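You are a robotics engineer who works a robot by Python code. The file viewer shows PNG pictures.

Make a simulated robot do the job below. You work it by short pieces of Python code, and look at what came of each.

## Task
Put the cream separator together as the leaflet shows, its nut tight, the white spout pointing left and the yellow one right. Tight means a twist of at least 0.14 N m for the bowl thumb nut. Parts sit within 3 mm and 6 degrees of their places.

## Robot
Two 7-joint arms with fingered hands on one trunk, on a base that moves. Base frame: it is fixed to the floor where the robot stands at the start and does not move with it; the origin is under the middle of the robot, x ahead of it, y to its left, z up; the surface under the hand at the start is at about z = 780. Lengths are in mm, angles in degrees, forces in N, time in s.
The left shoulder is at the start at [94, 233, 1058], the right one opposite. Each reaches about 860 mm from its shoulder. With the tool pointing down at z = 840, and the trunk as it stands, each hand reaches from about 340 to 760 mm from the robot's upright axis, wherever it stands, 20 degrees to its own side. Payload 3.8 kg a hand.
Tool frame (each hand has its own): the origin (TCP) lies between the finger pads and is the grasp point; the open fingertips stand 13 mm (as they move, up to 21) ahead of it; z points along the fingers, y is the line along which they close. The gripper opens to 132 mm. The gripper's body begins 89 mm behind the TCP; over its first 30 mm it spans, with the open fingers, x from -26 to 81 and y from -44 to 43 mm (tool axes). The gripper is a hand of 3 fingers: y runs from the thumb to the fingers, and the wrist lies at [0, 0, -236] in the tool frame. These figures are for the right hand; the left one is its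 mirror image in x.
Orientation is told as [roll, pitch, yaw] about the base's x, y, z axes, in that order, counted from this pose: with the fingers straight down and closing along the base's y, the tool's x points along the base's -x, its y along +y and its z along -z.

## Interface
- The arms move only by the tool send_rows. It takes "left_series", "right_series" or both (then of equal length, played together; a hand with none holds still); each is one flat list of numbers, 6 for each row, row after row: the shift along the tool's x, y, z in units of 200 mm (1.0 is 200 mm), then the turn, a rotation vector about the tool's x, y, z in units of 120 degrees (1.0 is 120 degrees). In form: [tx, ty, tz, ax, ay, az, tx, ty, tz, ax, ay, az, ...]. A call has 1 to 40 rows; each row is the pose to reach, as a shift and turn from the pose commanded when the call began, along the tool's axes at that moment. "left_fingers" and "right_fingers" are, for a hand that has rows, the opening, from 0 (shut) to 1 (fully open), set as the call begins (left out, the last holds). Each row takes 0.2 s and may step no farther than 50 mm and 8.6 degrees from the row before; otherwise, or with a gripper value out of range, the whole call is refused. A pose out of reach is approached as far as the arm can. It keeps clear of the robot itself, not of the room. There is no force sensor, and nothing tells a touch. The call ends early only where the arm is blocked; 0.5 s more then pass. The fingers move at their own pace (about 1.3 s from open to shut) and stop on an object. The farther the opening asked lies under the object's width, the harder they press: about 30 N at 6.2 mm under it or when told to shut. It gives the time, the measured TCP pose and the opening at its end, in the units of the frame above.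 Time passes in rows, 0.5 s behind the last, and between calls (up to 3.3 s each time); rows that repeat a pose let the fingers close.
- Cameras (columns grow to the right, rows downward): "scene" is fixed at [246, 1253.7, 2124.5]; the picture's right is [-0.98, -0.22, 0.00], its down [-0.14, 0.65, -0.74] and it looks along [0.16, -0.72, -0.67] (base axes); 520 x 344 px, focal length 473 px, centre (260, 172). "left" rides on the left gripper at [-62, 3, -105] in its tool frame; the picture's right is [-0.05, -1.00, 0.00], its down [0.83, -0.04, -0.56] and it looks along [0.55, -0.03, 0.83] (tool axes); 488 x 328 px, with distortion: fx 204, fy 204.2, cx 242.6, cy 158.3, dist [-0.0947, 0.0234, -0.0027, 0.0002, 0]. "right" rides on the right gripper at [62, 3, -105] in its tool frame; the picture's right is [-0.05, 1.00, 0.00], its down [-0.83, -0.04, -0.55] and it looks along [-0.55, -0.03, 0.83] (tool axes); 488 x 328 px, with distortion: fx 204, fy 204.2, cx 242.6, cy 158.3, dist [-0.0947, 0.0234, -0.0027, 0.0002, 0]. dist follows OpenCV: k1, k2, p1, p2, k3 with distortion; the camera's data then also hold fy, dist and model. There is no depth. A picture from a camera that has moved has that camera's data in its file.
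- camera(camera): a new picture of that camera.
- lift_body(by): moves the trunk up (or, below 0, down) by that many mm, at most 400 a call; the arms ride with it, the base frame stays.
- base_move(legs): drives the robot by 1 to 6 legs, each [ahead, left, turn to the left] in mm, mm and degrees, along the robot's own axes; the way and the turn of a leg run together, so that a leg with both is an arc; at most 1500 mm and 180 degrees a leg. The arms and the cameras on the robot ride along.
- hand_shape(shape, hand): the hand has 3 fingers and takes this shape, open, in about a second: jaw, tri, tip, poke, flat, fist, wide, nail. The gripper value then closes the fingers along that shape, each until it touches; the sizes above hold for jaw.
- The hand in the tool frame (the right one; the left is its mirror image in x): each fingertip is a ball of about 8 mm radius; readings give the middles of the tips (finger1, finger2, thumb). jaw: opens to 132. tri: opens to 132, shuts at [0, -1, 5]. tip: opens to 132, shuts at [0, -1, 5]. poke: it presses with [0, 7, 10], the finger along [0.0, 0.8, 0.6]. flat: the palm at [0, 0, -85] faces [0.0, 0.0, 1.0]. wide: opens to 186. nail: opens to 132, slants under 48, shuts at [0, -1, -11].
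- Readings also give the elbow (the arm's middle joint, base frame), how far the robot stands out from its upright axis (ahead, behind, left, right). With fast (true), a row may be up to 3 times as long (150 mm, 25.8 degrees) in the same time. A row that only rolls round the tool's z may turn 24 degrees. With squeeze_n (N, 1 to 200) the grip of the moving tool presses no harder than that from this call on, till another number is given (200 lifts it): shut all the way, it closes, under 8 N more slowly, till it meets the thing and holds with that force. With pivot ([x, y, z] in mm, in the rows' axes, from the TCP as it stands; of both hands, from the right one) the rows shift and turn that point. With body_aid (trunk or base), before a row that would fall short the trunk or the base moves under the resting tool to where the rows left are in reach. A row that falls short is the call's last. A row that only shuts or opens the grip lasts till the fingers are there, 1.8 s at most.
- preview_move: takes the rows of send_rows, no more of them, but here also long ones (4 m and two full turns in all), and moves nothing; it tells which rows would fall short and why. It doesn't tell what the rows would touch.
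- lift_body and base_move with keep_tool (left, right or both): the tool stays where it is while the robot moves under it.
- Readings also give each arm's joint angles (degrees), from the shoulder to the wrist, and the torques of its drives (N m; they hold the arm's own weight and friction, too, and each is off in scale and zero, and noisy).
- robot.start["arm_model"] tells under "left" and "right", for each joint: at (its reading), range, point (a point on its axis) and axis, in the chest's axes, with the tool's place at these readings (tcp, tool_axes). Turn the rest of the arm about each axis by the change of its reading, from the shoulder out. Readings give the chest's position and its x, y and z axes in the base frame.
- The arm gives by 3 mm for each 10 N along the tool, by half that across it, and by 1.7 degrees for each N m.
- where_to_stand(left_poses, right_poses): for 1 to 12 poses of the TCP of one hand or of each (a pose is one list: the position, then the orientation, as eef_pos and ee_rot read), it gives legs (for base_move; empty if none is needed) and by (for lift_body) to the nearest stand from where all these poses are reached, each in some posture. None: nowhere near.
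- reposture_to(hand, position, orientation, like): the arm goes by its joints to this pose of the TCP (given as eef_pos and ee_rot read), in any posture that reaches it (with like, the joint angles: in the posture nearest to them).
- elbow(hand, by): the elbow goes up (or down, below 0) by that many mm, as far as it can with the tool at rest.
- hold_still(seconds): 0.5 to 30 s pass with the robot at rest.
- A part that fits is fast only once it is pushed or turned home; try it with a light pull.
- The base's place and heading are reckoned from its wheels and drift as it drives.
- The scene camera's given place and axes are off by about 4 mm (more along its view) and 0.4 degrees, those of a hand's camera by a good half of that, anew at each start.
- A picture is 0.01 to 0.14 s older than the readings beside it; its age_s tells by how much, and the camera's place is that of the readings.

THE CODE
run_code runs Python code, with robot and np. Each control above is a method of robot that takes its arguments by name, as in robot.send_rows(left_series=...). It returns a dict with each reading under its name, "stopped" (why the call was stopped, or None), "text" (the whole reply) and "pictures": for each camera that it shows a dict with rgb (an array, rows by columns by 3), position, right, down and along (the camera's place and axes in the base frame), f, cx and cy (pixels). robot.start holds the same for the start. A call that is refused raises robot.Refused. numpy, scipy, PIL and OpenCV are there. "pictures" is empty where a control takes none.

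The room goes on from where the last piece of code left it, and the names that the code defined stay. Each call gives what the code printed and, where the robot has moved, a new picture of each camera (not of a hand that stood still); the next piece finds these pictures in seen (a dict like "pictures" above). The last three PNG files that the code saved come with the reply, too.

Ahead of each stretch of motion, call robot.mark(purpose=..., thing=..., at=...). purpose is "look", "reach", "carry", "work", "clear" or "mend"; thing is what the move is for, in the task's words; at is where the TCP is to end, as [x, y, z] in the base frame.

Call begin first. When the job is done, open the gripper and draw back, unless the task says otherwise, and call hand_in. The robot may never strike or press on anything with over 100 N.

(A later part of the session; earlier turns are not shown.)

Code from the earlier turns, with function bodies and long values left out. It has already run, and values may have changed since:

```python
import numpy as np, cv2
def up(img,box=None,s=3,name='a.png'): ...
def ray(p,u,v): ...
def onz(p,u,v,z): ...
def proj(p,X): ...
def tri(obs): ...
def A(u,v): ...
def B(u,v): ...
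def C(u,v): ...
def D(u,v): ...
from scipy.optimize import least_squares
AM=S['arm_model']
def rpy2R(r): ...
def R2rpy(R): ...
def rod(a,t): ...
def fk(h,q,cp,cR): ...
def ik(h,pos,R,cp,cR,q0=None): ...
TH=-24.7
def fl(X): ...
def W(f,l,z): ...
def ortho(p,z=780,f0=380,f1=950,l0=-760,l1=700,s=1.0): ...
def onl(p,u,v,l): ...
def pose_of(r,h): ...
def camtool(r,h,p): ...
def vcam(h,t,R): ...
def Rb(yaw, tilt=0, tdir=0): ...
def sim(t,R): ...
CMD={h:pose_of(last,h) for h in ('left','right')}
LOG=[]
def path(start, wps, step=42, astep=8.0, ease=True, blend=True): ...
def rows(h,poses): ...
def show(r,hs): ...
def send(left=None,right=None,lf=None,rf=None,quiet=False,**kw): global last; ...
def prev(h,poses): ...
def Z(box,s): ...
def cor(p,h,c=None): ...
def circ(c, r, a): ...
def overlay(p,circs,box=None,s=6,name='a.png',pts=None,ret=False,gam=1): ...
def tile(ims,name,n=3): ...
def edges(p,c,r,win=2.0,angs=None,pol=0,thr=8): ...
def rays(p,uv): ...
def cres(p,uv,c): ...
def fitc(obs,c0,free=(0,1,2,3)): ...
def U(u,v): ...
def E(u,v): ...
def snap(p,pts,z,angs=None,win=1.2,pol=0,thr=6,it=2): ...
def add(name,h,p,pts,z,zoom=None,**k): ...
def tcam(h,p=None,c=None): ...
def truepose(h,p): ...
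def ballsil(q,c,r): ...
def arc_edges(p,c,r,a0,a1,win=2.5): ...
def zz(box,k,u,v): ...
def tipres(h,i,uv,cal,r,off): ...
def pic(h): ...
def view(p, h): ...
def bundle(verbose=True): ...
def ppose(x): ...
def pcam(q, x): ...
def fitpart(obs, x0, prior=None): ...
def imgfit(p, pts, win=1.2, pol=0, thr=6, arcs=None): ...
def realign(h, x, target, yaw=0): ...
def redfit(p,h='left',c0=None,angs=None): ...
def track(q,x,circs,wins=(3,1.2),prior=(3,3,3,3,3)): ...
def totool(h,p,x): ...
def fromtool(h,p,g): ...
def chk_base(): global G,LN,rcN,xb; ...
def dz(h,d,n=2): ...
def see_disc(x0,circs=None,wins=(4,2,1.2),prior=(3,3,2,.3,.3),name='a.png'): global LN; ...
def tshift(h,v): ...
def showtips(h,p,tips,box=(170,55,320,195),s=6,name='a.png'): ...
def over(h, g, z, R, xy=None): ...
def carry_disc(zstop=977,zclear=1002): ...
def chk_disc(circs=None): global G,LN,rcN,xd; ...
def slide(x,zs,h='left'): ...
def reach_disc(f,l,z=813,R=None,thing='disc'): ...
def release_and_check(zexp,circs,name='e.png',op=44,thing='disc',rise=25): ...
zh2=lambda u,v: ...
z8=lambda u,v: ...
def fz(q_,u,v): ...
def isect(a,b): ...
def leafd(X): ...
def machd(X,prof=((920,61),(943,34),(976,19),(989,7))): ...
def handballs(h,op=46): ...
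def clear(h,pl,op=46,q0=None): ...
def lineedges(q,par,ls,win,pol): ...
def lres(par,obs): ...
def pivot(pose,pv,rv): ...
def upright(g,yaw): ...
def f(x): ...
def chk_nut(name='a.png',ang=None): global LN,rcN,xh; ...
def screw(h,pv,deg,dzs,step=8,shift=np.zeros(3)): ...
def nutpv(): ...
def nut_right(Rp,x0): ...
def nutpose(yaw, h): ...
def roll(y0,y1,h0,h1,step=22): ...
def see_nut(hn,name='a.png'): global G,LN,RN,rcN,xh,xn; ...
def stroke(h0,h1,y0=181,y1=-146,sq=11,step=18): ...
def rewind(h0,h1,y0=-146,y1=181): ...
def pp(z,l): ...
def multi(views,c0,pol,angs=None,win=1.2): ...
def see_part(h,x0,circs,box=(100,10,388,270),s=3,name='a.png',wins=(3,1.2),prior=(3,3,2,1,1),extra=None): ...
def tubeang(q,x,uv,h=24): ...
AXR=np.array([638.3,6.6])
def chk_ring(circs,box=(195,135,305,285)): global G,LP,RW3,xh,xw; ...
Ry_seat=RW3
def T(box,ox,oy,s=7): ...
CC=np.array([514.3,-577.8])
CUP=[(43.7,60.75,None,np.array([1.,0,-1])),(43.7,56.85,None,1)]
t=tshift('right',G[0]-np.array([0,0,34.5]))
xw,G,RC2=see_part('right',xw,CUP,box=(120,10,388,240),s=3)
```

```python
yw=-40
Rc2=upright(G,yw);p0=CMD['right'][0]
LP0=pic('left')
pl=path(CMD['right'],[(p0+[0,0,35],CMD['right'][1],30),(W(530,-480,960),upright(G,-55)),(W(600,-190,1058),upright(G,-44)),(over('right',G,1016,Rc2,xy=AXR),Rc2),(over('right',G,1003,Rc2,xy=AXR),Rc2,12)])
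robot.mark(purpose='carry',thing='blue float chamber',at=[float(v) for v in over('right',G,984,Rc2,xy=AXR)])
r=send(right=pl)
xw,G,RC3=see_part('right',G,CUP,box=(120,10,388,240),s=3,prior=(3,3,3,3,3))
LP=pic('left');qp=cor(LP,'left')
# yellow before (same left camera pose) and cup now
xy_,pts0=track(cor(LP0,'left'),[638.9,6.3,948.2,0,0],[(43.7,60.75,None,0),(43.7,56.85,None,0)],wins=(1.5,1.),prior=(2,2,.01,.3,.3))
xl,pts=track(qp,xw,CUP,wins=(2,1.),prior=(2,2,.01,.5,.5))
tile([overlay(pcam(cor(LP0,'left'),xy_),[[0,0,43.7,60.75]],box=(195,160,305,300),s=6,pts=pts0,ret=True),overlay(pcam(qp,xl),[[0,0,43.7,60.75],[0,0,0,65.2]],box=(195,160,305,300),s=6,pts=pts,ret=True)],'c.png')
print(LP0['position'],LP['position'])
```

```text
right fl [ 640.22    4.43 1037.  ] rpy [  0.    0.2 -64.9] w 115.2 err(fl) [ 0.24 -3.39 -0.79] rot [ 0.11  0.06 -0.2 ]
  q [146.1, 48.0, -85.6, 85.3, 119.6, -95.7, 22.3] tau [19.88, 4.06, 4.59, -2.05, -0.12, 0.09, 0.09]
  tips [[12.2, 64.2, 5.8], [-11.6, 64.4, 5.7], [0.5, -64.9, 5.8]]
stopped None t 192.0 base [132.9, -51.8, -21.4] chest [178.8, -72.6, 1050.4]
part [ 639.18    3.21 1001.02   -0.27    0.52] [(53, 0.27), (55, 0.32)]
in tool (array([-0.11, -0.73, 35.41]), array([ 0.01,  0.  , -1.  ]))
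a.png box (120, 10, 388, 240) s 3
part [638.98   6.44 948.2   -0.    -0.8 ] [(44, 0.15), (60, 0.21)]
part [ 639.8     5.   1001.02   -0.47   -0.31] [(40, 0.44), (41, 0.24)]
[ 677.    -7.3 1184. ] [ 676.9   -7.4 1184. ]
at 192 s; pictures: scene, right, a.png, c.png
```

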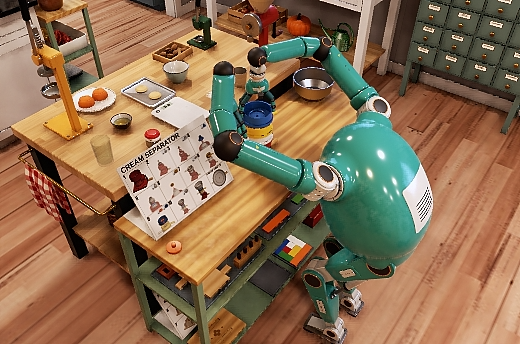

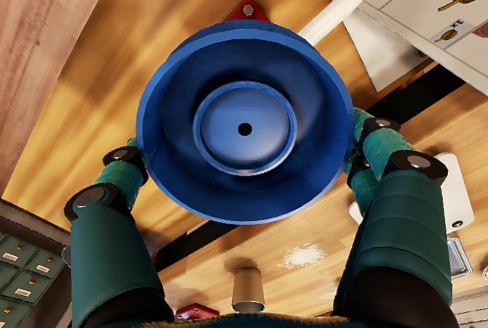

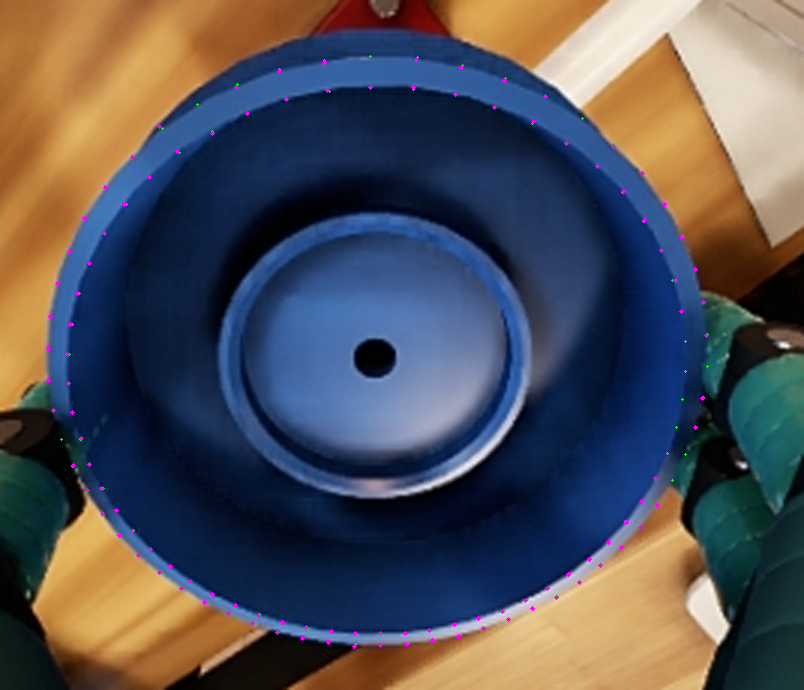

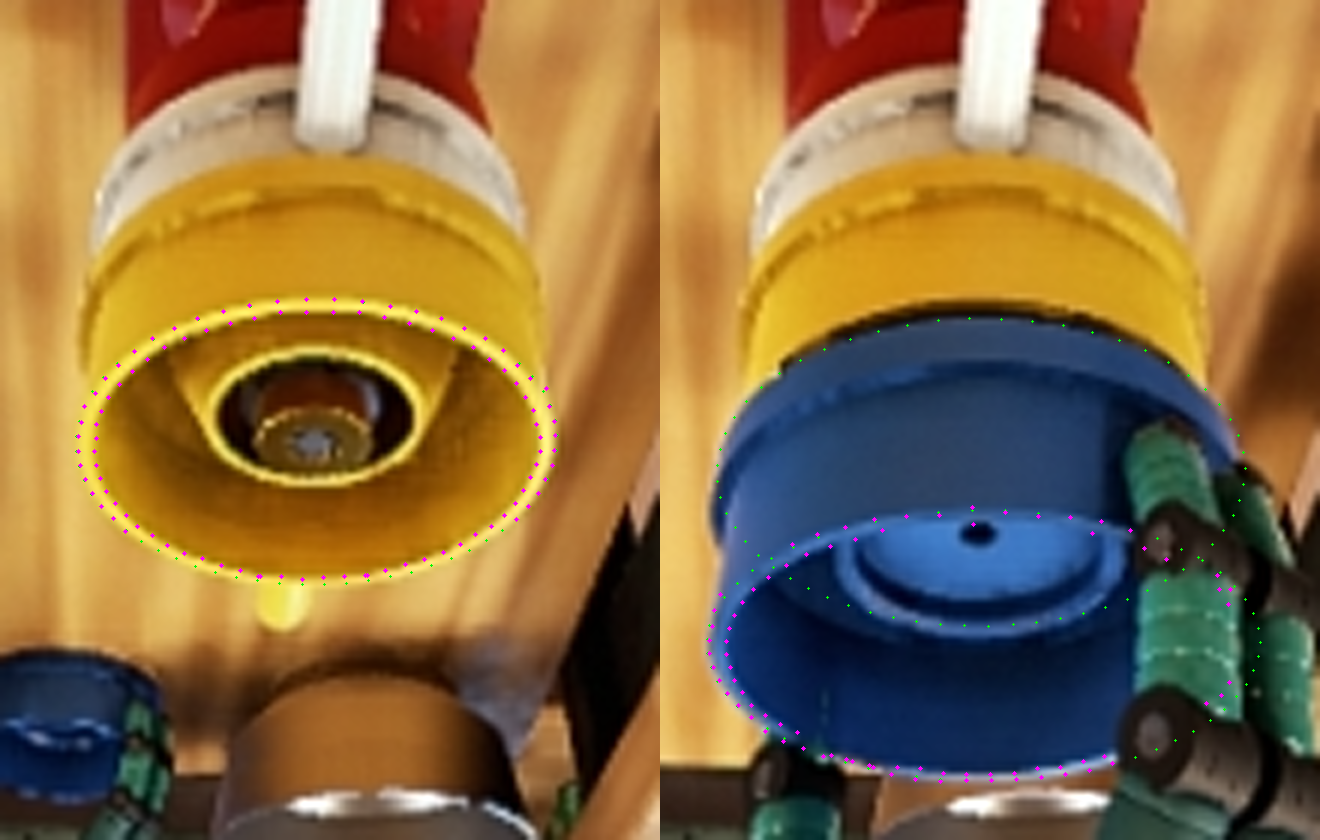

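```python
p,R=CMD['right']
t=p+W(-0.7,0.8,-6.5)
r=send(right=[(p+W(-0.5,0.6,-3.5),R),(t,R)])
def chk_cup(name='c.png'):
    global xw,G,LP,xl
    xw,G,RC3=see_part('right',G,CUP,box=(120,10,388,240),s=3,prior=(3,3,3,3,3))
    LP=pic('left');qp=cor(LP,'left')
    xl,pts=track(qp,xw,CUP,wins=(2,1.),prior=(2,2,.01,.5,.5))
    print('rim centre left view',xl[:2]+43.7*np.sin(np.radians(xl[3:])),'yellow rim',xy_[:2]+43.7*np.sin(np.radians(xy_[3:])))
    overlay(pcam(qp,xl),[[0,0,43.7,60.75],[0,0,0,65.2]],box=(195,160,305,300),s=6,pts=pts,name=name)
chk_cup()
```

```text
right fl [ 638.69    6.81 1031.1 ] rpy [  0.    0.2 -64.9] w 115.2 err(fl) [-0.6  -1.81 -0.19] rot [ 0.11  0.06 -0.2 ]
  q [145.6, 47.9, -85.7, 86.0, 119.3, -95.1, 22.8] tau [20.74, 2.93, 4.63, -2.58, 0.05, -0.02, 0.12]
  tips [[12.2, 64.2, 5.8], [-11.6, 64.4, 5.7], [0.5, -64.9, 5.8]]
stopped None t 192.8 base [132.9, -51.8, -21.4] chest [178.9, -72.6, 1050.4]
part [639.16   5.74 994.92  -0.31   0.44] [(54, 0.28), (55, 0.28)]
in tool (array([-0.07, -0.71, 35.38]), array([ 0.01,  0.  , -1.  ]))
a.png box (120, 10, 388, 240) s 3
part [639.18   5.31 994.92  -0.51  -0.01] [(41, 0.28), (38, 0.27)]
rim centre left view [638.79   5.3 ] yellow rim [638.98   5.83]
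c.png box (195, 160, 305, 300) s 6
at 193 s; pictures: scene, right, a.png, c.png
```

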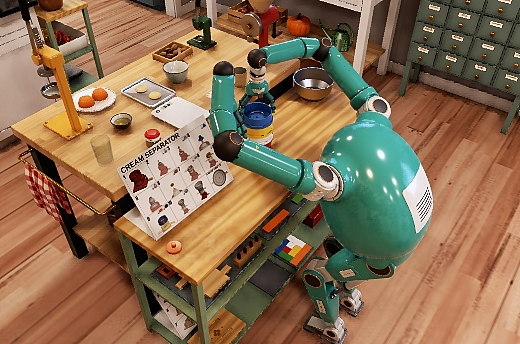

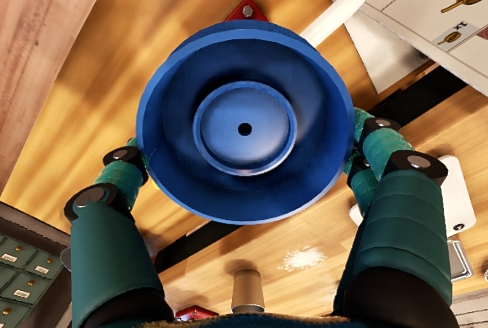

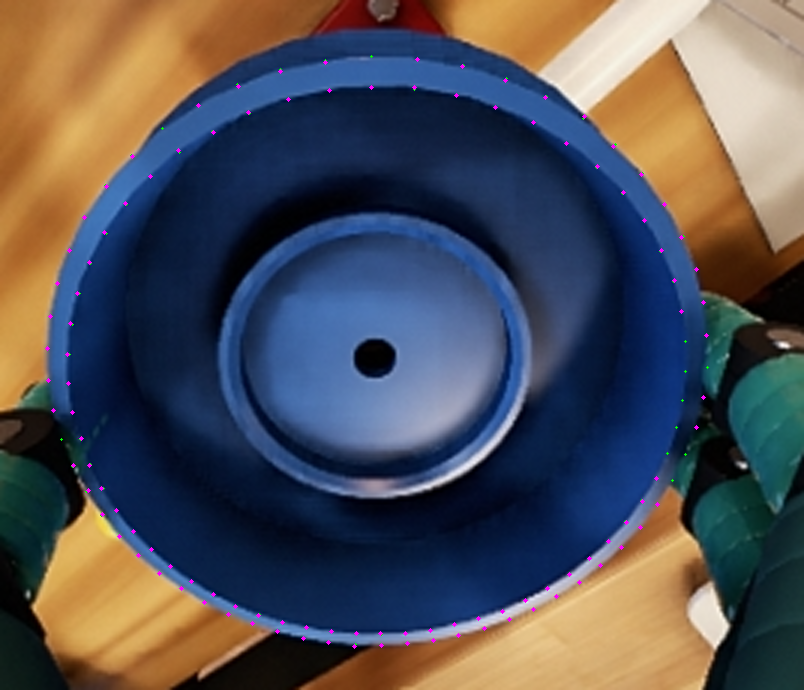

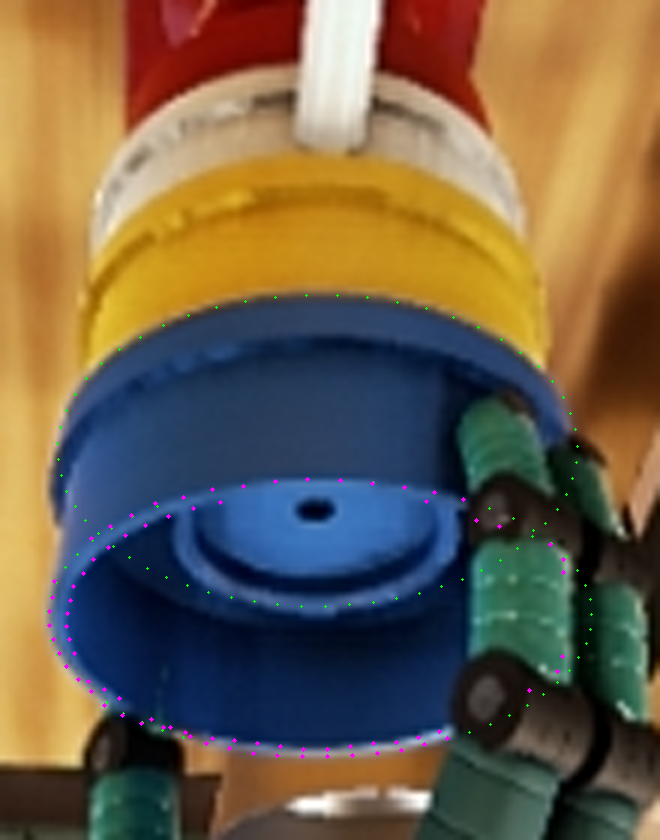

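```python
p,R=CMD['right']
r=send(right=[(p+W(-0.1,0,-4),R),(p+W(-0.2,-0.2,-8),R),(p+W(-0.2,-0.4,-11),R),(p+W(-0.2,-0.4,-13),R)])
chk_cup()
```

```text
right fl [ 640.99    6.11 1018.6 ] rpy [  0.    0.2 -64.9] w 115.2 err(fl) [ 1.91 -2.11  0.31] rot [ 0.11  0.06 -0.2 ]
  q [144.6, 48.0, -85.8, 87.1, 118.5, -94.0, 23.3] tau [18.59, 2.35, 4.23, -1.85, 0.01, 0.21, 0.13]
  tips [[12.2, 64.2, 5.8], [-11.6, 64.4, 5.7], [0.5, -64.9, 5.8]]
stopped None t 193.9 base [132.9, -51.8, -21.4] chest [178.8, -72.5, 1050.4]
part [639.19   5.24 983.26  -0.02   0.41] [(52, 0.33), (55, 0.28)]
in tool (array([ 0.08, -0.77, 35.27]), array([ 0.01,  0.01, -1.  ]))
a.png box (120, 10, 388, 240) s 3
part [639.36   4.33 983.26  -0.11  -0.21] [(43, 0.37), (37, 0.29)]
rim centre left view [639.28   4.16] yellow rim [638.98   5.83]
c.png box (195, 160, 305, 300) s 6
at 194 s; pictures: scene, right, a.png, c.png
```

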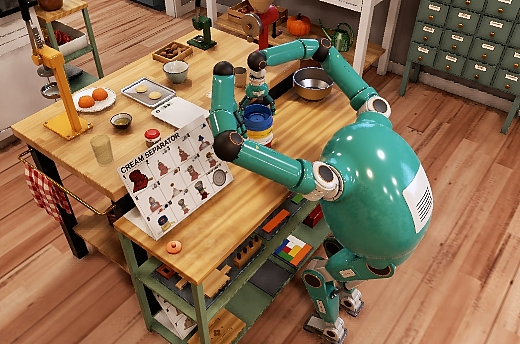

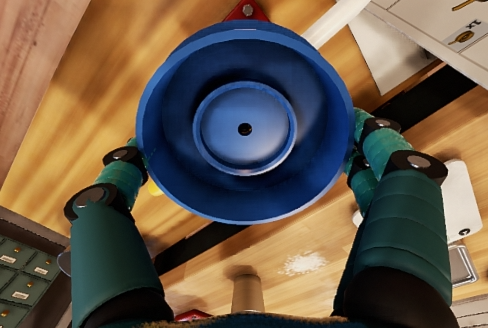

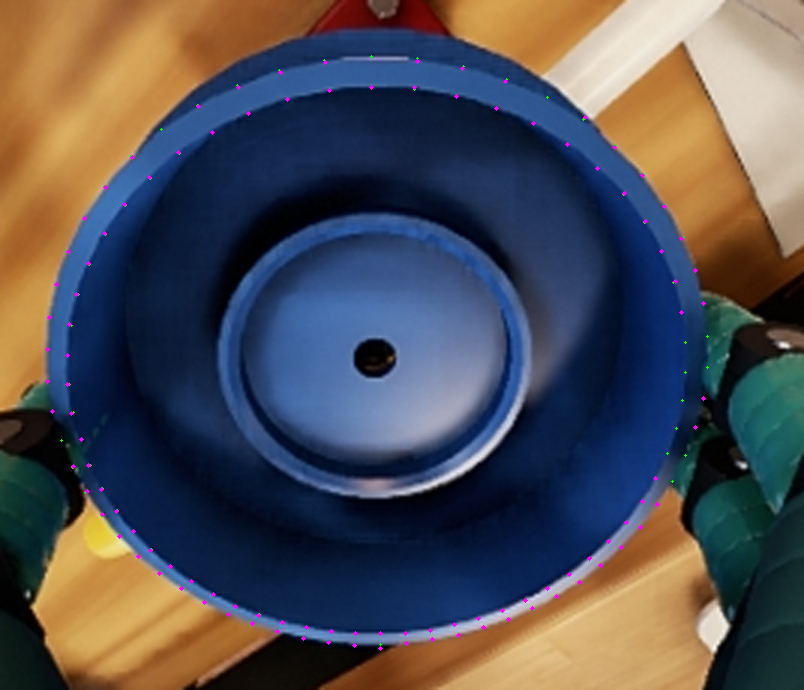

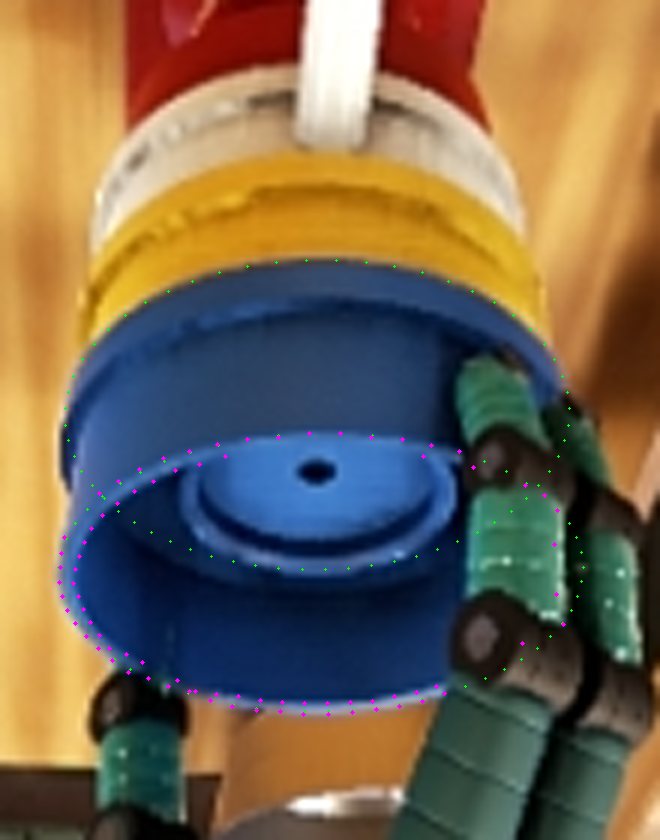

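```python
PICS={k:v for k,v in globals().items() if isinstance(v,dict) and 'rgb' in v and 'position' in v}
for k,v in list(globals().items()):
    if isinstance(v,dict) and 'pictures' in v and isinstance(v['pictures'],dict):
        for c,p in v['pictures'].items(): PICS[k+'.'+c]=p
    elif isinstance(v,dict) and any(c in v for c in ('left','right','scene')) and 'rgb' not in v:
        for c,p in v.items():
            if isinstance(p,dict) and 'rgb' in p: PICS[k+'.'+c]=p
for i,r_ in enumerate(LOG):
    for c,p in r_['pictures'].items(): PICS['LOG%d.%s'%(i,c)]=p
def vis(X):
    out=[];done=[]
    for k,p in PICS.items():
        if p['rgb'].shape[1]!=488: continue
        d=X-np.array(p['position']);zc=d@np.array(p['along'])
        if zc<20: continue
        ang=np.degrees(np.arccos(zc/np.linalg.norm(d)))
        if ang>58: continue
        u=proj(p,X)[0]
        if 10<u[0]<478 and 10<u[1]<318:
            key=np.round(np.array(p['position'])/8)
            if any((key==x).all() for x in done): continue
            done.append(key);out.append((np.linalg.norm(d),k,u.round(),fl(p['position']).round()))
    return sorted(out,key=lambda x:x[0])
for o in vis(W(587,575,790))[:14]: print(o)
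print()
for o in vis(W(717,-576,850))[:20]: print(o)
```

```text
(np.float64(184.4422630581016), 'Lbl', array([361., 171.]), array([473., 503., 916.]))
(np.float64(188.18896852806273), 'Lfl', array([261., 215.]), array([444., 589., 912.]))
(np.float64(287.25885527956916), 'P2', array([408.,  34.]), array([ 512.,  405., 1010.]))
(np.float64(696.4204428214639), 'LtA', array([187., 271.]), array([ 660.,  -48., 1092.]))
(np.float64(698.1531172442576), 'LN', array([209., 274.]), array([ 654.,  -50., 1093.]))
(np.float64(701.6520458736363), 'RWs', array([267., 266.]), array([ 635.,  -62., 1081.]))
(np.float64(711.835391844855), 'Lnd', array([206., 265.]), array([ 653.,  -51., 1122.]))
(np.float64(746.5271002241955), 'q0', array([444., 196.]), array([ 446.,  -62., 1152.]))

(np.float64(244.99248827093447), 'RC2', array([475., 274.]), array([ 489., -519.,  919.]))
(np.float64(502.64063705458426), 'qr', array([ 49., 147.]), array([ 537., -217., 1152.]))
(np.float64(504.250112540614), 'R1', array([ 48., 148.]), array([ 536., -215., 1152.]))
(np.float64(682.2951536597808), 'qa', array([151., 290.]), array([ 609.,   59., 1076.]))
(np.float64(686.4501713879076), 'Ln1', array([151., 289.]), array([ 608.,   62., 1080.]))
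(np.float64(692.4868891292202), 'RW3', array([290., 288.]), array([ 645.,   71., 1085.]))
(np.float64(692.6149369184279), 'seen.right', array([105., 261.]), array([ 594.,   48., 1123.]))
(np.float64(698.0450011181714), 'RC3', array([108., 256.]), array([ 594.,   46., 1141.]))
(np.float64(698.952225646206), 'La', array([156., 277.]), array([ 607.,   62., 1113.]))
(np.float64(701.8584889000203), 'qR', array([290., 278.]), array([ 642.,   69., 1117.]))
(np.float64(916.52049636101), 'qp', array([257., 295.]), array([ 617.,  273., 1180.]))
(np.float64(920.7075842794388), 'a', array([256., 294.]), array([ 618.,  276., 1184.]))
at 194 s; pictures: none, as the robot has not moved
```

```python
def crop(p,u,w=45,s=7,gam=1):
    box=(max(0,int(u[0]-w)),max(0,int(u[1]-w)),min(488,int(u[0]+w)),min(328,int(u[1]+w)))
    print(box);return overlay(p,[],box=box,s=s,ret=True,gam=gam)
tile([crop(PICS['Lfl'],(261,215),50,6),crop(PICS['Lbl'],(361,171),50,6),crop(PICS['P2'],(408,40),37,8)],'a.png')
tile([crop(PICS['R1'],(60,148),60,6),crop(LP0,(258,292),35,10)],'b.png')
```

```text
(211, 165, 311, 265)
(311, 121, 411, 221)
(371, 3, 445, 77)
(0, 88, 120, 208)
(223, 257, 293, 327)
at 194 s; pictures: a.png, b.png
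```

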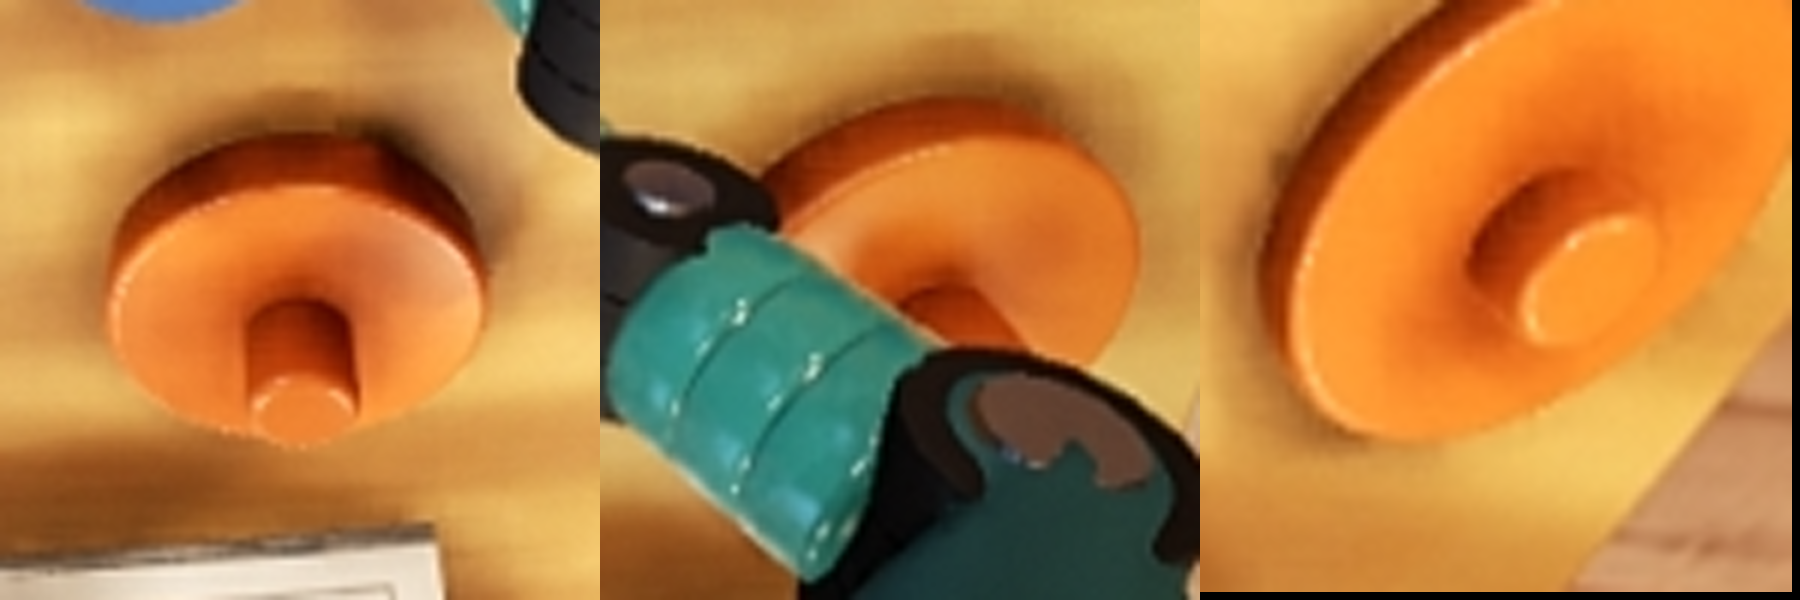

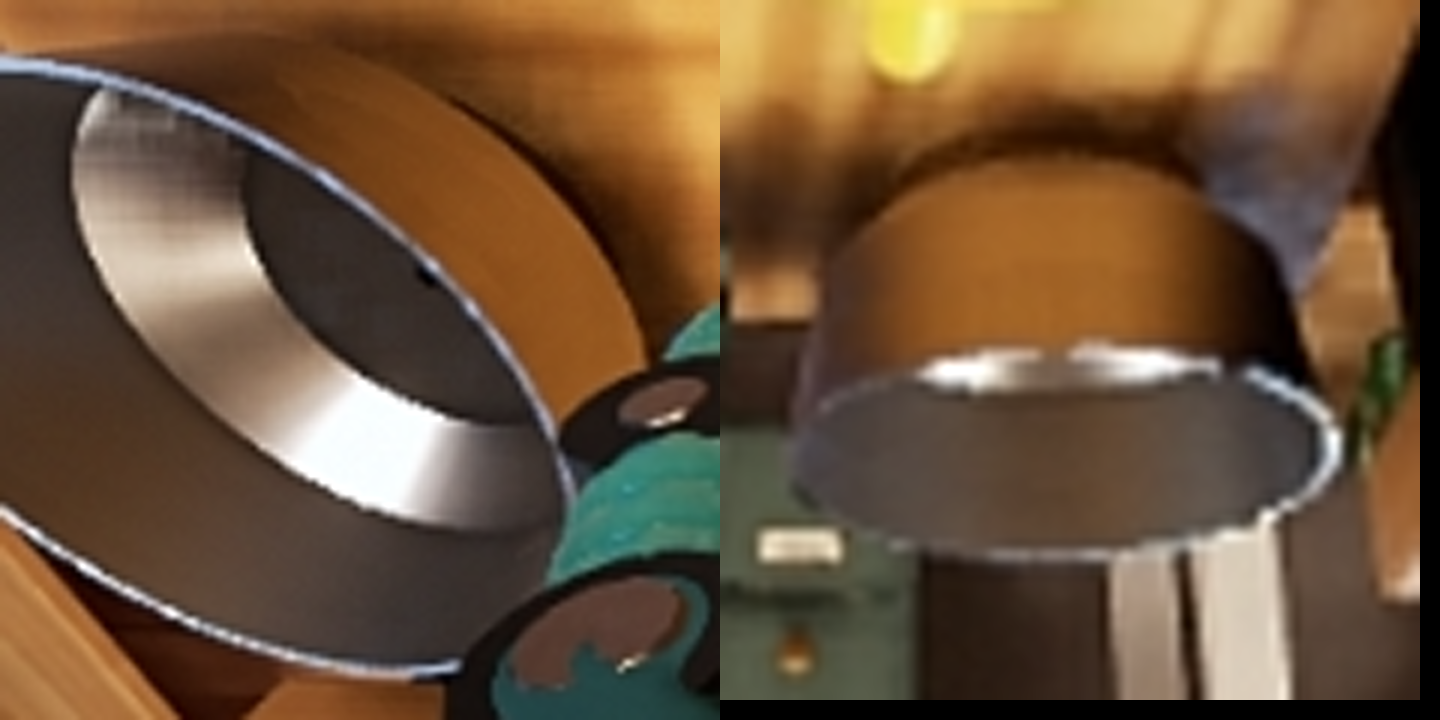

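```python
qF=cor(PICS['Lfl'],'left');qB_=cor(PICS['Lbl'],'left');qP=cor(PICS['P2'],'left')
def uvz(pts,box,s,off=0): return np.array([[(x-off)/s+box[0]-.5,y/s+box[1]-.5] for x,y in pts])
bF=(211,165);bB=(311,121);bP=(371,3)
botF=uvz([(130,218),(170,172),(230,140),(300,129),(370,141),(430,175),(468,220)],bF,6)
botB=uvz([(770,175),(830,133),(900,107),(980,95),(1050,107),(1100,145)],bB,6,600)
botP=uvz([(1440,5),(1360,70),(1300,155),(1263,240),(1260,300)],bP,8,1200)
topF=uvz([(108,310),(125,262),(180,212),(240,190),(300,183),(370,192),(430,220),(478,270),(487,310),(460,372),(400,420),(200,418),(130,368)],bF,6)
topB=uvz([(790,222),(850,180),(930,146),(1010,135),(1080,148),(1125,190),(1141,250),(1130,310),(1105,355)],bB,6,600)
topP=uvz([(1530,2),(1440,50),(1360,130),(1305,220),(1285,300),(1300,380),(1350,428),(1420,441),(1520,420),(1620,368),(1710,285),(1780,180)],bP,8,1200)
knF=uvz([(249,410),(270,383),(303,374),(340,385),(360,410),(340,438),(303,448),(268,438)],bF,6)
knP=uvz([(1520,305),(1540,255),(1585,220),(1630,214),(1662,245),(1645,300),(1600,338),(1550,347)],bP,8,1200)
kbF=uvz([(247,325),(268,305),(300,297),(335,304),(353,322)],bF,6)
kbP=uvz([(1470,265),(1490,213),(1530,180),(1580,170)],bP,8,1200)
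cb_,e=fitc([(qF,botF),(qB_,botB),(qP,botP)],[587,575,780,29],(0,1,3));print(cb_,e)
ct_,e=fitc([(qF,topF),(qB_,topB),(qP,topP)],[587,575,789,29]);print(ct_,e)
ck_,e=fitc([(qF,knF),(qP,knP)],[587,575,810,7]);print(ck_,e)
ckb,e=fitc([(qF,kbF),(qP,kbP)],[587,575,795,7]);print(ckb,e)
def f(x):
    a,b,r0,h1,r1,h2,h3,rk=x[:8];res=[]
    for q,dd,obs in ((qF,(0,0),[(botF,0,r0),(topF,h1,r1),(knF,h3,rk),(kbF,h2,rk)]),(qB_,x[8:10],[(botB,0,r0),(topB,h1,r1)]),(qP,x[10:12],[(botP,0,r0),(topP,h1,r1),(knP,h3,rk),(kbP,h2,rk)])):
        for uv,h_,r_ in obs: res.append(cres(q,uv,[a+dd[0],b+dd[1],780+h_,r_]))
    res.append(x[8:12]*.3);return np.concatenate(res)
s=least_squares(f,[587,575,29,9,29,12,30,7,0,0,0,0]);print(s.x,np.std(s.fun));FX=s.x
cs_=[[FX[0],FX[1],780,FX[2]],[FX[0],FX[1],780+FX[3],FX[4]],[FX[0],FX[1],780+FX[5],FX[7]],[FX[0],FX[1],780+FX[6],FX[7]]]
tile([overlay(qF,cs_,box=(211,165,311,265),s=6,ret=True),overlay(qP,cs_,box=(371,3,445,77),s=8,ret=True)],'a.png')
```

```text
[588.   573.18 780.    26.93] 0.3908763902042043
[587.26 572.64 792.41  27.77] 0.777310422570617
[587.27 572.58 806.95   7.8 ] 0.507234403483074
[587.28 572.99 793.39   7.54] 0.07629131149716037
[590.47 572.36  28.92   8.95  28.33  11.15  24.54   7.96   0.56   3.4
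  -2.32   2.58] 0.6823652295458288
at 194 s; pictures: a.png
```

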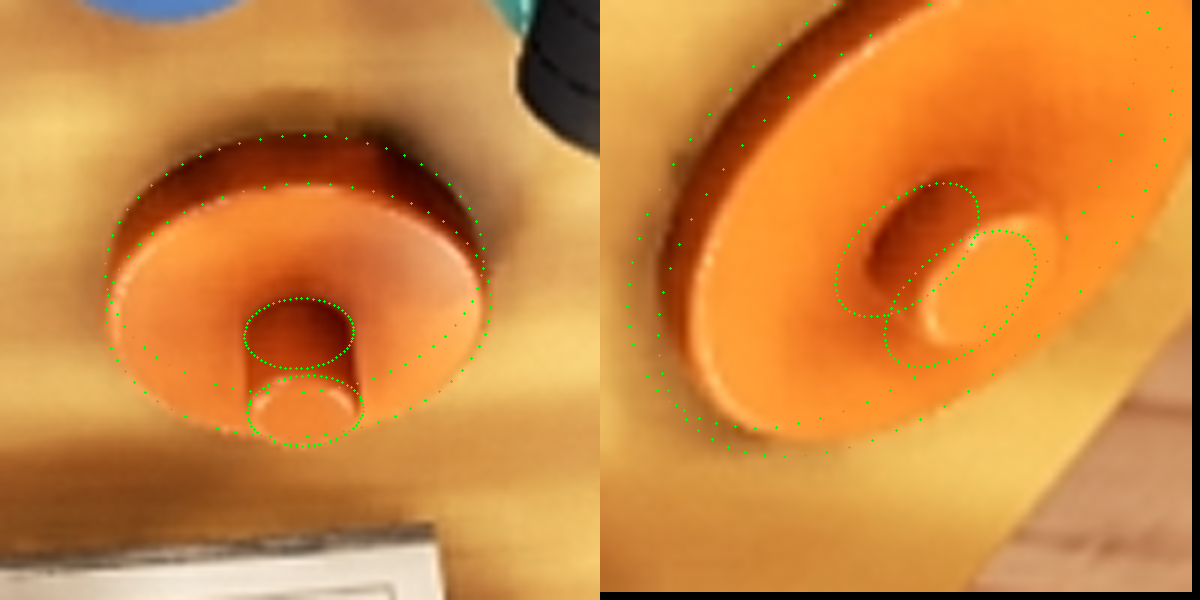

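```python
FC=np.array([589.,573.5]);TC=np.array([717.,-576.])
for yw in (90,110,130):
    Rf=Rb(yw);tf=W(*FC,838)-Rf@np.array([0,2.4,0])
    plL=path(CMD['left'],[(W(590,400,990),Rb(90+(yw-90)*.6)),(tf+W(-6,-15,40),Rf),(tf,Rf,25)])
    print(yw,len(plL));clear('left',plL[::3]+plL[-1:]+[(tf+[0,0,-34],Rf)],op=36)
def tankpose(c,phi,tilt,h,z0=780,rmid=None):
    # TCP on the wall at height h; y points to the tank's centre along phi
    rm=(92+(h-40)*(102.2-92)/59) if rmid is None else rmid
    R=Rb(phi-90,tilt,phi);u=np.array([np.cos(np.radians(phi)),np.sin(np.radians(phi))])
    return W(*(np.array(c)-rm*u),z0+h)-R@np.array([0,0,5.]),R
for phi in (-35,-20,0):
    pg=tankpose(TC,phi,33,125);gr=tankpose(TC,phi,33,50)
    print('phi',phi,'y axis',fl(pg[1][:,1]).round(2),'z axis',fl(pg[1][:,2]).round(2))
    p,R=CMD['right']
    plR=path(CMD['right'],[(p+[0,0,40],R,25),(W(620,-150,1060),Rb(-55,6,phi)),(pg[0]+W(-10,40,50),pg[1]),(pg[0],pg[1],30)])
    clear('right',plR[::4]+plR[-1:]+[gr],op=50)
    for ph2 in (0,20,35):
        clear('right',[gr,tankpose((690,-400),phi*.7+ph2*.3,33,50,930),tankpose((660,-200),phi*.3+ph2*.7,33,50,1040),tankpose(AXR,ph2,33,50,1045),tankpose(AXR,ph2,33,50,1020)],op=10)
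print(AM['right']['range'])
```

```text
48. -85.  86. 119. -96.  23.] 0.0
[ 624. -114. 1060.] leaf hand/arm 256.0 374.0 mach 98.0 290.0 fmax 691.0 q [149.  67. -86. 101. 118. -99.  30.] 0.0
[ 619. -257. 1027.] leaf hand/arm 394.0 472.0 mach 205.0 328.0 fmax 682.0 q [147.  93. -89. 119. 105. -96.  47.] 0.0
[ 618. -394.  984.] leaf hand/arm 491.0 560.0 mach 284.0 378.0 fmax 675.0 q [142. 115. -93. 128.  86. -90.  60.] 0.0
[ 625. -504.  921.] leaf hand/arm 580.0 620.0 mach 357.0 405.0 fmax 675.0 q [ 135.  126. -104.  124.   71.  -74.   67.] 0.0
[ 627. -513.  909.] leaf hand/arm 587.0 625.0 mach 363.0 407.0 fmax 677.0 q [ 134.  126. -105.  122.   70.  -72.   66.] 0.0
[ 638. -521.  834.] leaf hand/arm 587.0 616.0 mach 361.0 386.0 fmax 688.0 q [ 128.  122. -116.  120.   61.  -59.   74.] 0.0
[ 638. -521.  834.] leaf hand/arm 587.0 616.0 mach 361.0 386.0 fmax 674.0 q [ 125.  121. -112.  120.   61.  -58.   75.] 0.0
[ 602. -360.  984.] leaf hand/arm 468.0 544.0 mach 260.0 355.0 fmax 638.0 q [143. 116. -93. 138.  82. -89.  78.] 0.0
[ 565. -182. 1094.] leaf hand/arm 390.0 507.0 mach 200.0 361.0 fmax 599.0 q [161.  86. -83. 134. 105. -99.  92.] 0.0
[ 542.    7. 1099.] leaf hand/arm 270.0 452.0 mach 129.0 342.0 fmax 573.0 q [164.  53. -81. 120. 107. -92. 104.] 0.0
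[ 542.    7. 1074.] leaf hand/arm 259.0 440.0 mach 109.0 323.0 fmax 573.0 q [162.  53. -82. 124. 104. -90. 107.] 0.0
[ 638. -521.  834.] leaf hand/arm 587.0 616.0 mach 361.0 386.0 fmax 674.0 q [ 125.  121. -112.  120.   61.  -58.   75.] 0.0
[ 599. -369.  984.] leaf hand/arm 484.0 567.0 mach 272.0 373.0 fmax 633.0 q [142. 121. -91. 138.  83. -85.  68.] 0.0
[ 564. -206. 1094.] leaf hand/arm 408.0 543.0 mach 217.0 387.0 fmax 596.0 q [158.  98. -79. 135. 106. -93.  71.] 0.0
[ 548.  -26. 1099.] leaf hand/arm 285.0 471.0 mach 129.0 344.0 fmax 583.0 q [160.  68. -78. 128. 106. -84.  80.] 0.0
[ 548.  -26. 1074.] leaf hand/arm 275.0 460.0 mach 109.0 324.0 fmax 583.0 q [158.  68. -79. 132. 103. -82.  83.] 0.0
[ 638. -521.  834.] leaf hand/arm 587.0 616.0 mach 361.0 386.0 fmax 674.0 q [ 125.  121. -112.  120.   61.  -58.   75.] 0.0
[ 596. -377.  984.] leaf hand/arm 496.0 583.0 mach 282.0 386.0 fmax 631.0 q [141. 124. -91. 138.  85. -83.  60.] 0.0
[ 566. -223. 1094.] leaf hand/arm 420.0 567.0 mach 230.0 407.0 fmax 601.0 q [156. 105. -79. 134. 109. -89.  54.] 0.0
[ 559.  -49. 1099.] leaf hand/arm 293.0 478.0 mach 129.0 344.0 fmax 595.0 q [155.  78. -77. 129. 109. -77.  57.] 0.0
[ 559.  -49. 1074.] leaf hand/arm 284.0 467.0 mach 109.0 324.0 fmax 595.0 q [153.  79. -78. 132. 106. -75.  59.] 0.0
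phi -20 y axis [ 0.79 -0.29  0.54] z axis [ 0.51 -0.19 -0.84]
[ 639.    8. 1033.] leaf hand/arm 144.0 277.0 mach 38.0 239.0 fmax 703.0 q [146.  48. -85.  86. 119. -95.  23.] 0.0
[ 625. -107. 1060.] leaf hand/arm 250.0 372.0 mach 93.0 289.0 fmax 691.0 q [149.  67. -86. 101. 118. -98.  30.] 0.0
[ 615. -261. 1028.] leaf hand/arm 399.0 488.0 mach 206.0 342.0 fmax 678.0 q [147.  96. -88. 120. 107. -95.  40.] 0.0
[ 608. -414.  984.] leaf hand/arm 525.0 605.0 mach 312.0 414.0 fmax 663.0 q [142. 123. -93. 127.  90. -85.  42.] 0.0
[ 612. -530.  920.] leaf hand/arm 618.0 681.0 mach 391.0 460.0 fmax 663.0 q [ 137.  135. -105.  120.   78.  -67.   40.] 0.0
[ 614. -539.  909.] leaf hand/arm 625.0 686.0 mach 397.0 463.0 fmax 665.0 q [ 137.  135. -107.  119.   77.  -64.   39.] 0.0
[ 626. -543.  834.] leaf hand/arm 620.0 673.0 mach 391.0 441.0 fmax 677.0 q [ 134.  130. -120.  116.   69.  -50.   45.] 0.0
[ 626. -543.  834.] leaf hand/arm 620.0 673.0 mach 391.0 441.0 fmax 662.0 q [ 126.  129. -114.  117.   70.  -47.   47.] 0.0
[ 596. -377.  984.] leaf hand/arm 496.0 583.0 mach 282.0 386.0 fmax 631.0 q [141. 124. -90. 138.  85. -82.  60.] 0.0
[ 564. -190. 1094.] leaf hand/arm 396.0 519.0 mach 206.0 369.0 fmax 597.0 q [160.  90. -81. 135. 105. -97.  86.] 0.0
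[ 542.    7. 1099.] leaf hand/arm 270.0 452.0 mach 129.0 342.0 fmax 573.0 q [164.  53. -82. 120. 107. -92. 104.] 0.0
[ 542.    7. 1074.] leaf hand/arm 259.0 440.0 mach 109.0 323.0 fmax 573.0 q [163.  53. -83. 124. 104. -90. 107.] 0.0
[ 626. -543.  834.] leaf hand/arm 620.0 673.0 mach 391.0 441.0 fmax 662.0 q [ 126.  129. -114.  117.   70.  -47.   47.] 0.0
[ 594. -387.  984.] leaf hand/arm 513.0 604.0 mach 296.0 404.0 fmax 628.0 q [139. 128. -90. 136.  87. -79.  49.] 0.0
[ 564. -213. 1094.] leaf hand/arm 413.0 554.0 mach 222.0 396.0 fmax 598.0 q [156. 101. -78. 135. 107. -92.  64.] 0.0
[ 548.  -26. 1099.] leaf hand/arm 285.0 471.0 mach 129.0 344.0 fmax 583.0 q [160.  68. -78. 128. 106. -84.  80.] 0.0
[ 548.  -26. 1074.] leaf hand/arm 275.0 460.0 mach 109.0 324.0 fmax 583.0 q [158.  68. -79. 132. 103. -82.  83.] 0.0
[ 626. -543.  834.] leaf hand/arm 620.0 673.0 mach 391.0 441.0 fmax 662.0 q [ 126.  129. -114.  117.   70.  -47.   47.] 0.0
[ 594. -394.  984.] leaf hand/arm 525.0 620.0 mach 308.0 418.0 fmax 626.0 q [139. 131. -90. 134.  90. -76.  41.] 0.0
[ 569. -231. 1094.] leaf hand/arm 425.0 575.0 mach 235.0 415.0 fmax 603.0 q [154. 108. -77. 133. 110. -88.  46.] 0.0
[ 559.  -49. 1099.] leaf hand/arm 293.0 478.0 mach 129.0 344.0 fmax 595.0 q [155.  78. -77. 129. 109. -77.  57.] 0.0
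[ 559.  -49. 1074.] leaf hand/arm 284.0 467.0 mach 109.0 324.0 fmax 595.0 q [153.  79. -78. 132. 106. -75.  59.] 0.0
phi 0 y axis [ 0.84 -0.    0.54] z axis [ 0.54 -0.   -0.84]
[ 639.    8. 1033.] leaf hand/arm 145.0 277.0 mach 39.0 240.0 fmax 703.0 q [146.  48. -85.  86. 119. -96.  23.] 0.0
[ 624. -117. 1060.] leaf hand/arm 259.0 384.0 mach 101.0 295.0 fmax 690.0 q [148.  70. -86. 102. 118. -97.  30.] 0.0
[ 612. -279. 1026.] leaf hand/arm 416.0 518.0 mach 220.0 366.0 fmax 674.0 q [145. 102. -87. 120. 108. -92.  29.] 0.0
[ 603. -441.  984.] leaf hand/arm 572.0 661.0 mach 354.0 463.0 fmax 658.0 q [142. 129. -94. 120.  97. -80.  15.] 0.0
[ 605. -567.  921.] leaf hand/arm 677.0 760.0 mach 447.0 536.0 fmax 654.0 q [ 142.  138. -108.  107.   94.  -64.   -0.] 0.0
[ 608. -576.  909.] leaf hand/arm 684.0 766.0 mach 453.0 540.0 fmax 656.0 q [ 142.  138. -110.  105.   95.  -62.   -2.] 0.0
[ 621. -576.  834.] leaf hand/arm 673.0 749.0 mach 444.0 517.0 fmax 669.0 q [ 141.  135. -124.  103.   93.  -47.   -2.] 0.0
[ 621. -576.  834.] leaf hand/arm 673.0 749.0 mach 444.0 517.0 fmax 652.0 q [ 121.  131. -114.  104.  101.  -38.   -3.] 0.0
[ 594. -400.  984.] leaf hand/arm 535.0 632.0 mach 316.0 428.0 fmax 625.0 q [129. 132. -83. 133.  94. -71.  34.] 0.0
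[ 564. -200. 1094.] leaf hand/arm 404.0 535.0 mach 213.0 381.0 fmax 595.0 q [153.  95. -73. 135. 106. -97.  77.] 0.0
[ 542.    7. 1099.] leaf hand/arm 270.0 452.0 mach 129.0 339.0 fmax 573.0 q [161.  53. -78. 120. 105. -95. 104.] 0.0
[ 542.    7. 1074.] leaf hand/arm 259.0 440.0 mach 109.0 321.0 fmax 573.0 q [159.  52. -79. 123. 103. -93. 108.] 0.0
[ 621. -576.  834.] leaf hand/arm 673.0 749.0 mach 444.0 517.0 fmax 652.0 q [ 121.  131. -114.  104.  101.  -38.   -3.] 0.0
[ 594. -410.  984.] leaf hand/arm 552.0 651.0 mach 332.0 446.0 fmax 627.0 q [128. 134. -83. 129.  98. -68.  23.] 0.0
[ 566. -223. 1094.] leaf hand/arm 420.0 567.0 mach 230.0 407.0 fmax 601.0 q [148. 105. -69. 134. 109. -90.  54.] 0.0
[ 548.  -26. 1099.] leaf hand/arm 285.0 471.0 mach 129.0 344.0 fmax 583.0 q [156.  67. -73. 128. 105. -87.  81.] 0.0
[ 548.  -26. 1074.] leaf hand/arm 275.0 460.0 mach 109.0 324.0 fmax 583.0 q [154.  67. -74. 131. 102. -85.  84.] 0.0
[ 621. -576.  834.] leaf hand/arm 673.0 749.0 mach 444.0 517.0 fmax 652.0 q [ 121.  131. -114.  104.  101.  -38.   -3.] 0.0
[ 595. -418.  984.] leaf hand/arm 565.0 665.0 mach 344.0 459.0 fmax 629.0 q [128. 135. -84. 127. 102. -67.  14.] 0.0
[ 572. -240. 1094.] leaf hand/arm 431.0 586.0 mach 241.0 425.0 fmax 608.0 q [144. 111. -69. 130. 113. -85.  35.] 0.0
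[ 559.  -49. 1099.] leaf hand/arm 293.0 478.0 mach 129.0 344.0 fmax 595.0 q [150.  77. -71. 129. 108. -80.  58.] 0.0
[ 559.  -49. 1074.] leaf hand/arm 284.0 467.0 mach 109.0 324.0 fmax 595.0 q [148.  78. -72. 132. 105. -78.  60.] 0.0
[[-66.0, 170.0], [-23.0, 147.0], [-147.0, 147.0], [2.0, 144.0], [-164.0, 164.0], [-115.0, 115.0], [-172.0, 172.0]]
at 194 s; pictures: none, as the robot has not moved
```

```python
for yw in (90,120):
    Rf=Rb(yw);tf=W(*FC,838)-Rf@np.array([0,2.4,0])
    plL=path(CMD['left'],[(W(590,400,990),Rb(90+(yw-90)*.6)),(tf+W(-6,-15,40),Rf),(tf,Rf,25)])
    print(yw,len(plL));clear('left',plL[::3]+plL[-1:]+[(tf+[0,0,-34],Rf)],op=36)
```

```text
90 13
[ 618.  236. 1070.] leaf hand/arm 124.0 279.0 mach 209.0 354.0 fmax 685.0 q [150.  74. -90.  96. -59. 102.  51.] 0.0
[ 600.  341. 1019.] leaf hand/arm 113.0 253.0 mach 276.0 389.0 fmax 667.0 q [145.  91. -93. 103. -65. 100.  40.] 0.0
[589. 441. 961.] leaf hand/arm 92.0 225.0 mach 363.0 434.0 fmax 656.0 q [139. 103. -98. 103. -72.  95.  25.] 0.0
[586. 537. 893.] leaf hand/arm 58.0 192.0 mach 441.0 483.0 fmax 653.0 q [ 131.  107. -104.   94.  -75.   86.    8.] 0.0
[591. 574. 838.] leaf hand/arm 25.0 159.0 mach 466.0 497.0 fmax 658.0 q [ 125.  105. -109.   87.  -74.   76.    1.] 0.0
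[591. 574. 838.] leaf hand/arm 25.0 159.0 mach 466.0 497.0 fmax 658.0 q [ 125.  105. -109.   87.  -74.   76.    1.] 0.0
[591. 574. 804.] leaf hand/arm 7.0 141.0 mach 463.0 488.0 fmax 658.0 q [ 121.  103. -111.   87.  -73.   71.    1.] 0.0
120 13
[ 618.  236. 1070.] leaf hand/arm 124.0 279.0 mach 209.0 354.0 fmax 685.0 q [150.  74. -91.  96. -59. 102.  53.] 0.0
[ 600.  341. 1019.] leaf hand/arm 114.0 253.0 mach 271.0 389.0 fmax 666.0 q [146.  91. -95. 103. -65. 100.  52.] 0.0
[589. 442. 961.] leaf hand/arm 95.0 225.0 mach 347.0 434.0 fmax 652.0 q [140. 103. -99. 103. -72.  95.  46.] 0.0
[586. 538. 893.] leaf hand/arm 64.0 192.0 mach 428.0 484.0 fmax 647.0 q [ 132.  107. -106.   93.  -75.   86.   36.] 0.0
[591. 575. 838.] leaf hand/arm 31.0 159.0 mach 462.0 498.0 fmax 651.0 q [ 126.  105. -110.   87.  -74.   76.   31.] 0.0
[591. 575. 838.] leaf hand/arm 31.0 159.0 mach 462.0 498.0 fmax 651.0 q [ 126.  105. -110.   87.  -74.   76.   31.] 0.0
[591. 575. 804.] leaf hand/arm 13.0 141.0 mach 462.0 490.0 fmax 651.0 q [ 122.  103. -112.   87.  -73.   70.   31.] 0.0
at 194 s; pictures: none, as the robot has not moved
```

```python
Rf=Rb(150);tf=W(*FC,836)-Rf@np.array([0,2.4,0])
plL=path(CMD['left'],[(W(585,400,990),Rb(122)),(tf+W(-8,-15,42),Rf),(tf,Rf,25)])
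clear('left',plL[::4]+plL[-1:]+[(tf+[0,0,-32],Rf)],op=36)
PHI=-25
pg=tankpose(TC,PHI,33,135)
p,R=CMD['right']
plR=[(p,R),(p,R)]+path(CMD['right'],[(p+[0,0,44],R,25),(W(632,-130,1066),Rb(-55,4,PHI)),(pg[0]+W(-4,45,50),pg[1]),(pg[0],pg[1],30)])
clear('right',plR[::4]+plR[-1:],op=132)
print(len(plL),len(plR))
plL=[CMD['left']]*3+plL
print(prev('right',plR)[:300]);print(prev('left',plL)[:300])
```

```text
[ 618.  236. 1070.] leaf hand/arm 125.0 280.0 mach 208.0 354.0 fmax 685.0 q [150.  74. -91.  96. -59. 102.  55.] 0.0
[ 590.  377. 1001.] leaf hand/arm 117.0 249.0 mach 290.0 407.0 fmax 651.0 q [145.  96. -97. 105. -67.  99.  64.] 0.0
[583. 509. 914.] leaf hand/arm 87.0 206.0 mach 387.0 467.0 fmax 631.0 q [ 136.  107. -105.   98.  -75.   89.   64.] 0.0
[590. 576. 836.] leaf hand/arm 45.0 158.0 mach 445.0 499.0 fmax 632.0 q [ 126.  105. -111.   87.  -73.   76.   61.] 0.0
[590. 576. 836.] leaf hand/arm 45.0 158.0 mach 445.0 499.0 fmax 632.0 q [ 126.  105. -111.   87.  -73.   76.   61.] 0.0
[590. 576. 804.] leaf hand/arm 29.0 142.0 mach 445.0 491.0 fmax 632.0 q [ 123.  103. -113.   87.  -73.   70.   60.] 0.0
[ 639.    8. 1018.] leaf hand/arm 101.0 267.0 mach 58.0 227.0 fmax 729.0 q [145.  48. -86.  87. 118. -94.  23.] 0.0
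[ 637.  -27. 1063.] leaf hand/arm 142.0 318.0 mach 74.0 273.0 fmax 731.0 q [148.  53. -85.  87. 120. -99.  24.] 0.0
[ 629. -192. 1049.] leaf hand/arm 301.0 431.0 mach 156.0 315.0 fmax 731.0 q [148.  82. -88. 109. 113. -97.  38.] 0.0
[ 620. -353. 1005.] leaf hand/arm 470.0 551.0 mach 272.0 380.0 fmax 715.0 q [144. 111. -91. 125.  95. -91.  48.] 0.0
[ 614. -499.  952.] leaf hand/arm 588.0 649.0 mach 367.0 438.0 fmax 696.0 q [ 138.  131. -100.  124.   78.  -76.   51.] 0.0
[ 616. -529.  919.] leaf hand/arm 612.0 668.0 mach 386.0 448.0 fmax 698.0 q [ 136.  132. -105.  121.   75.  -68.   47.] 0.0
13 19
every row is in reach
right fingertips at the last pose, as now bent (base frame): [[384.0, -774.0, 950.0], [366.0, -790.0, 950.0], [305.0, -699.0, 881.0]]
every row is in reach
left fingertips at the last pose, as now bent (base frame): [[708.0, 243.0, 830.0], [722.0, 223.0, 830.0], [837.0, 319.0, 830.0]]
at 194 s; pictures: scene
```

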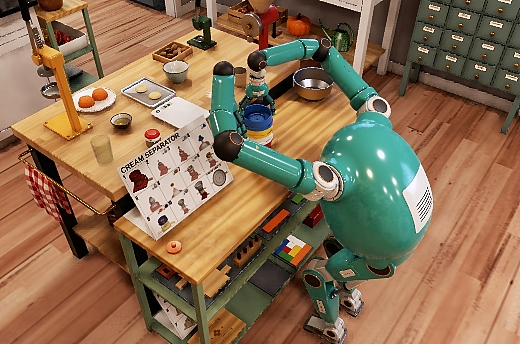

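```python
p,R=CMD['right']
robot.mark(purpose='clear',thing='blue float chamber',at=[float(v) for v in p+[0,0,44]])
r=send(right=[(p,R),(p+[0,0,2],R),(p+[0,0,20],R),(p+[0,0,44],R)],rf=1,quiet=True)
LPc=r['pictures'].get('left') or pic('left');RCs=r['pictures']['right']
print(r['stopped'],r['right_gripper_width'])
plR=path(CMD['right'],[(W(632,-130,1066),Rb(-55,4,PHI)),(pg[0]+W(-4,45,50),pg[1]),(pg[0],pg[1],30)])
robot.mark(purpose='reach',thing='float (left hand); tank (right hand)',at=[float(v) for v in tf+[0,0,-32]])
r=send(left=plL[3:],right=plR,lf=0.27)
LF1=pic('left');RT1=pic('right')
up(LF1['rgb'],None,2,'l.png');up(RT1['rgb'],None,2,'r.png');up(RCs['rgb'],None,2,'c.png')
```

```text
Traceback (most recent call last):
  File "code122", line 4, in <module>
    LPc=r['pictures'].get('left') or pic('left');RCs=r['pictures']['right']
                                                     ~~~~~~~~~~~~~^^^^^^^^^
KeyError: 'right'
at 196 s; pictures: scene, right
```

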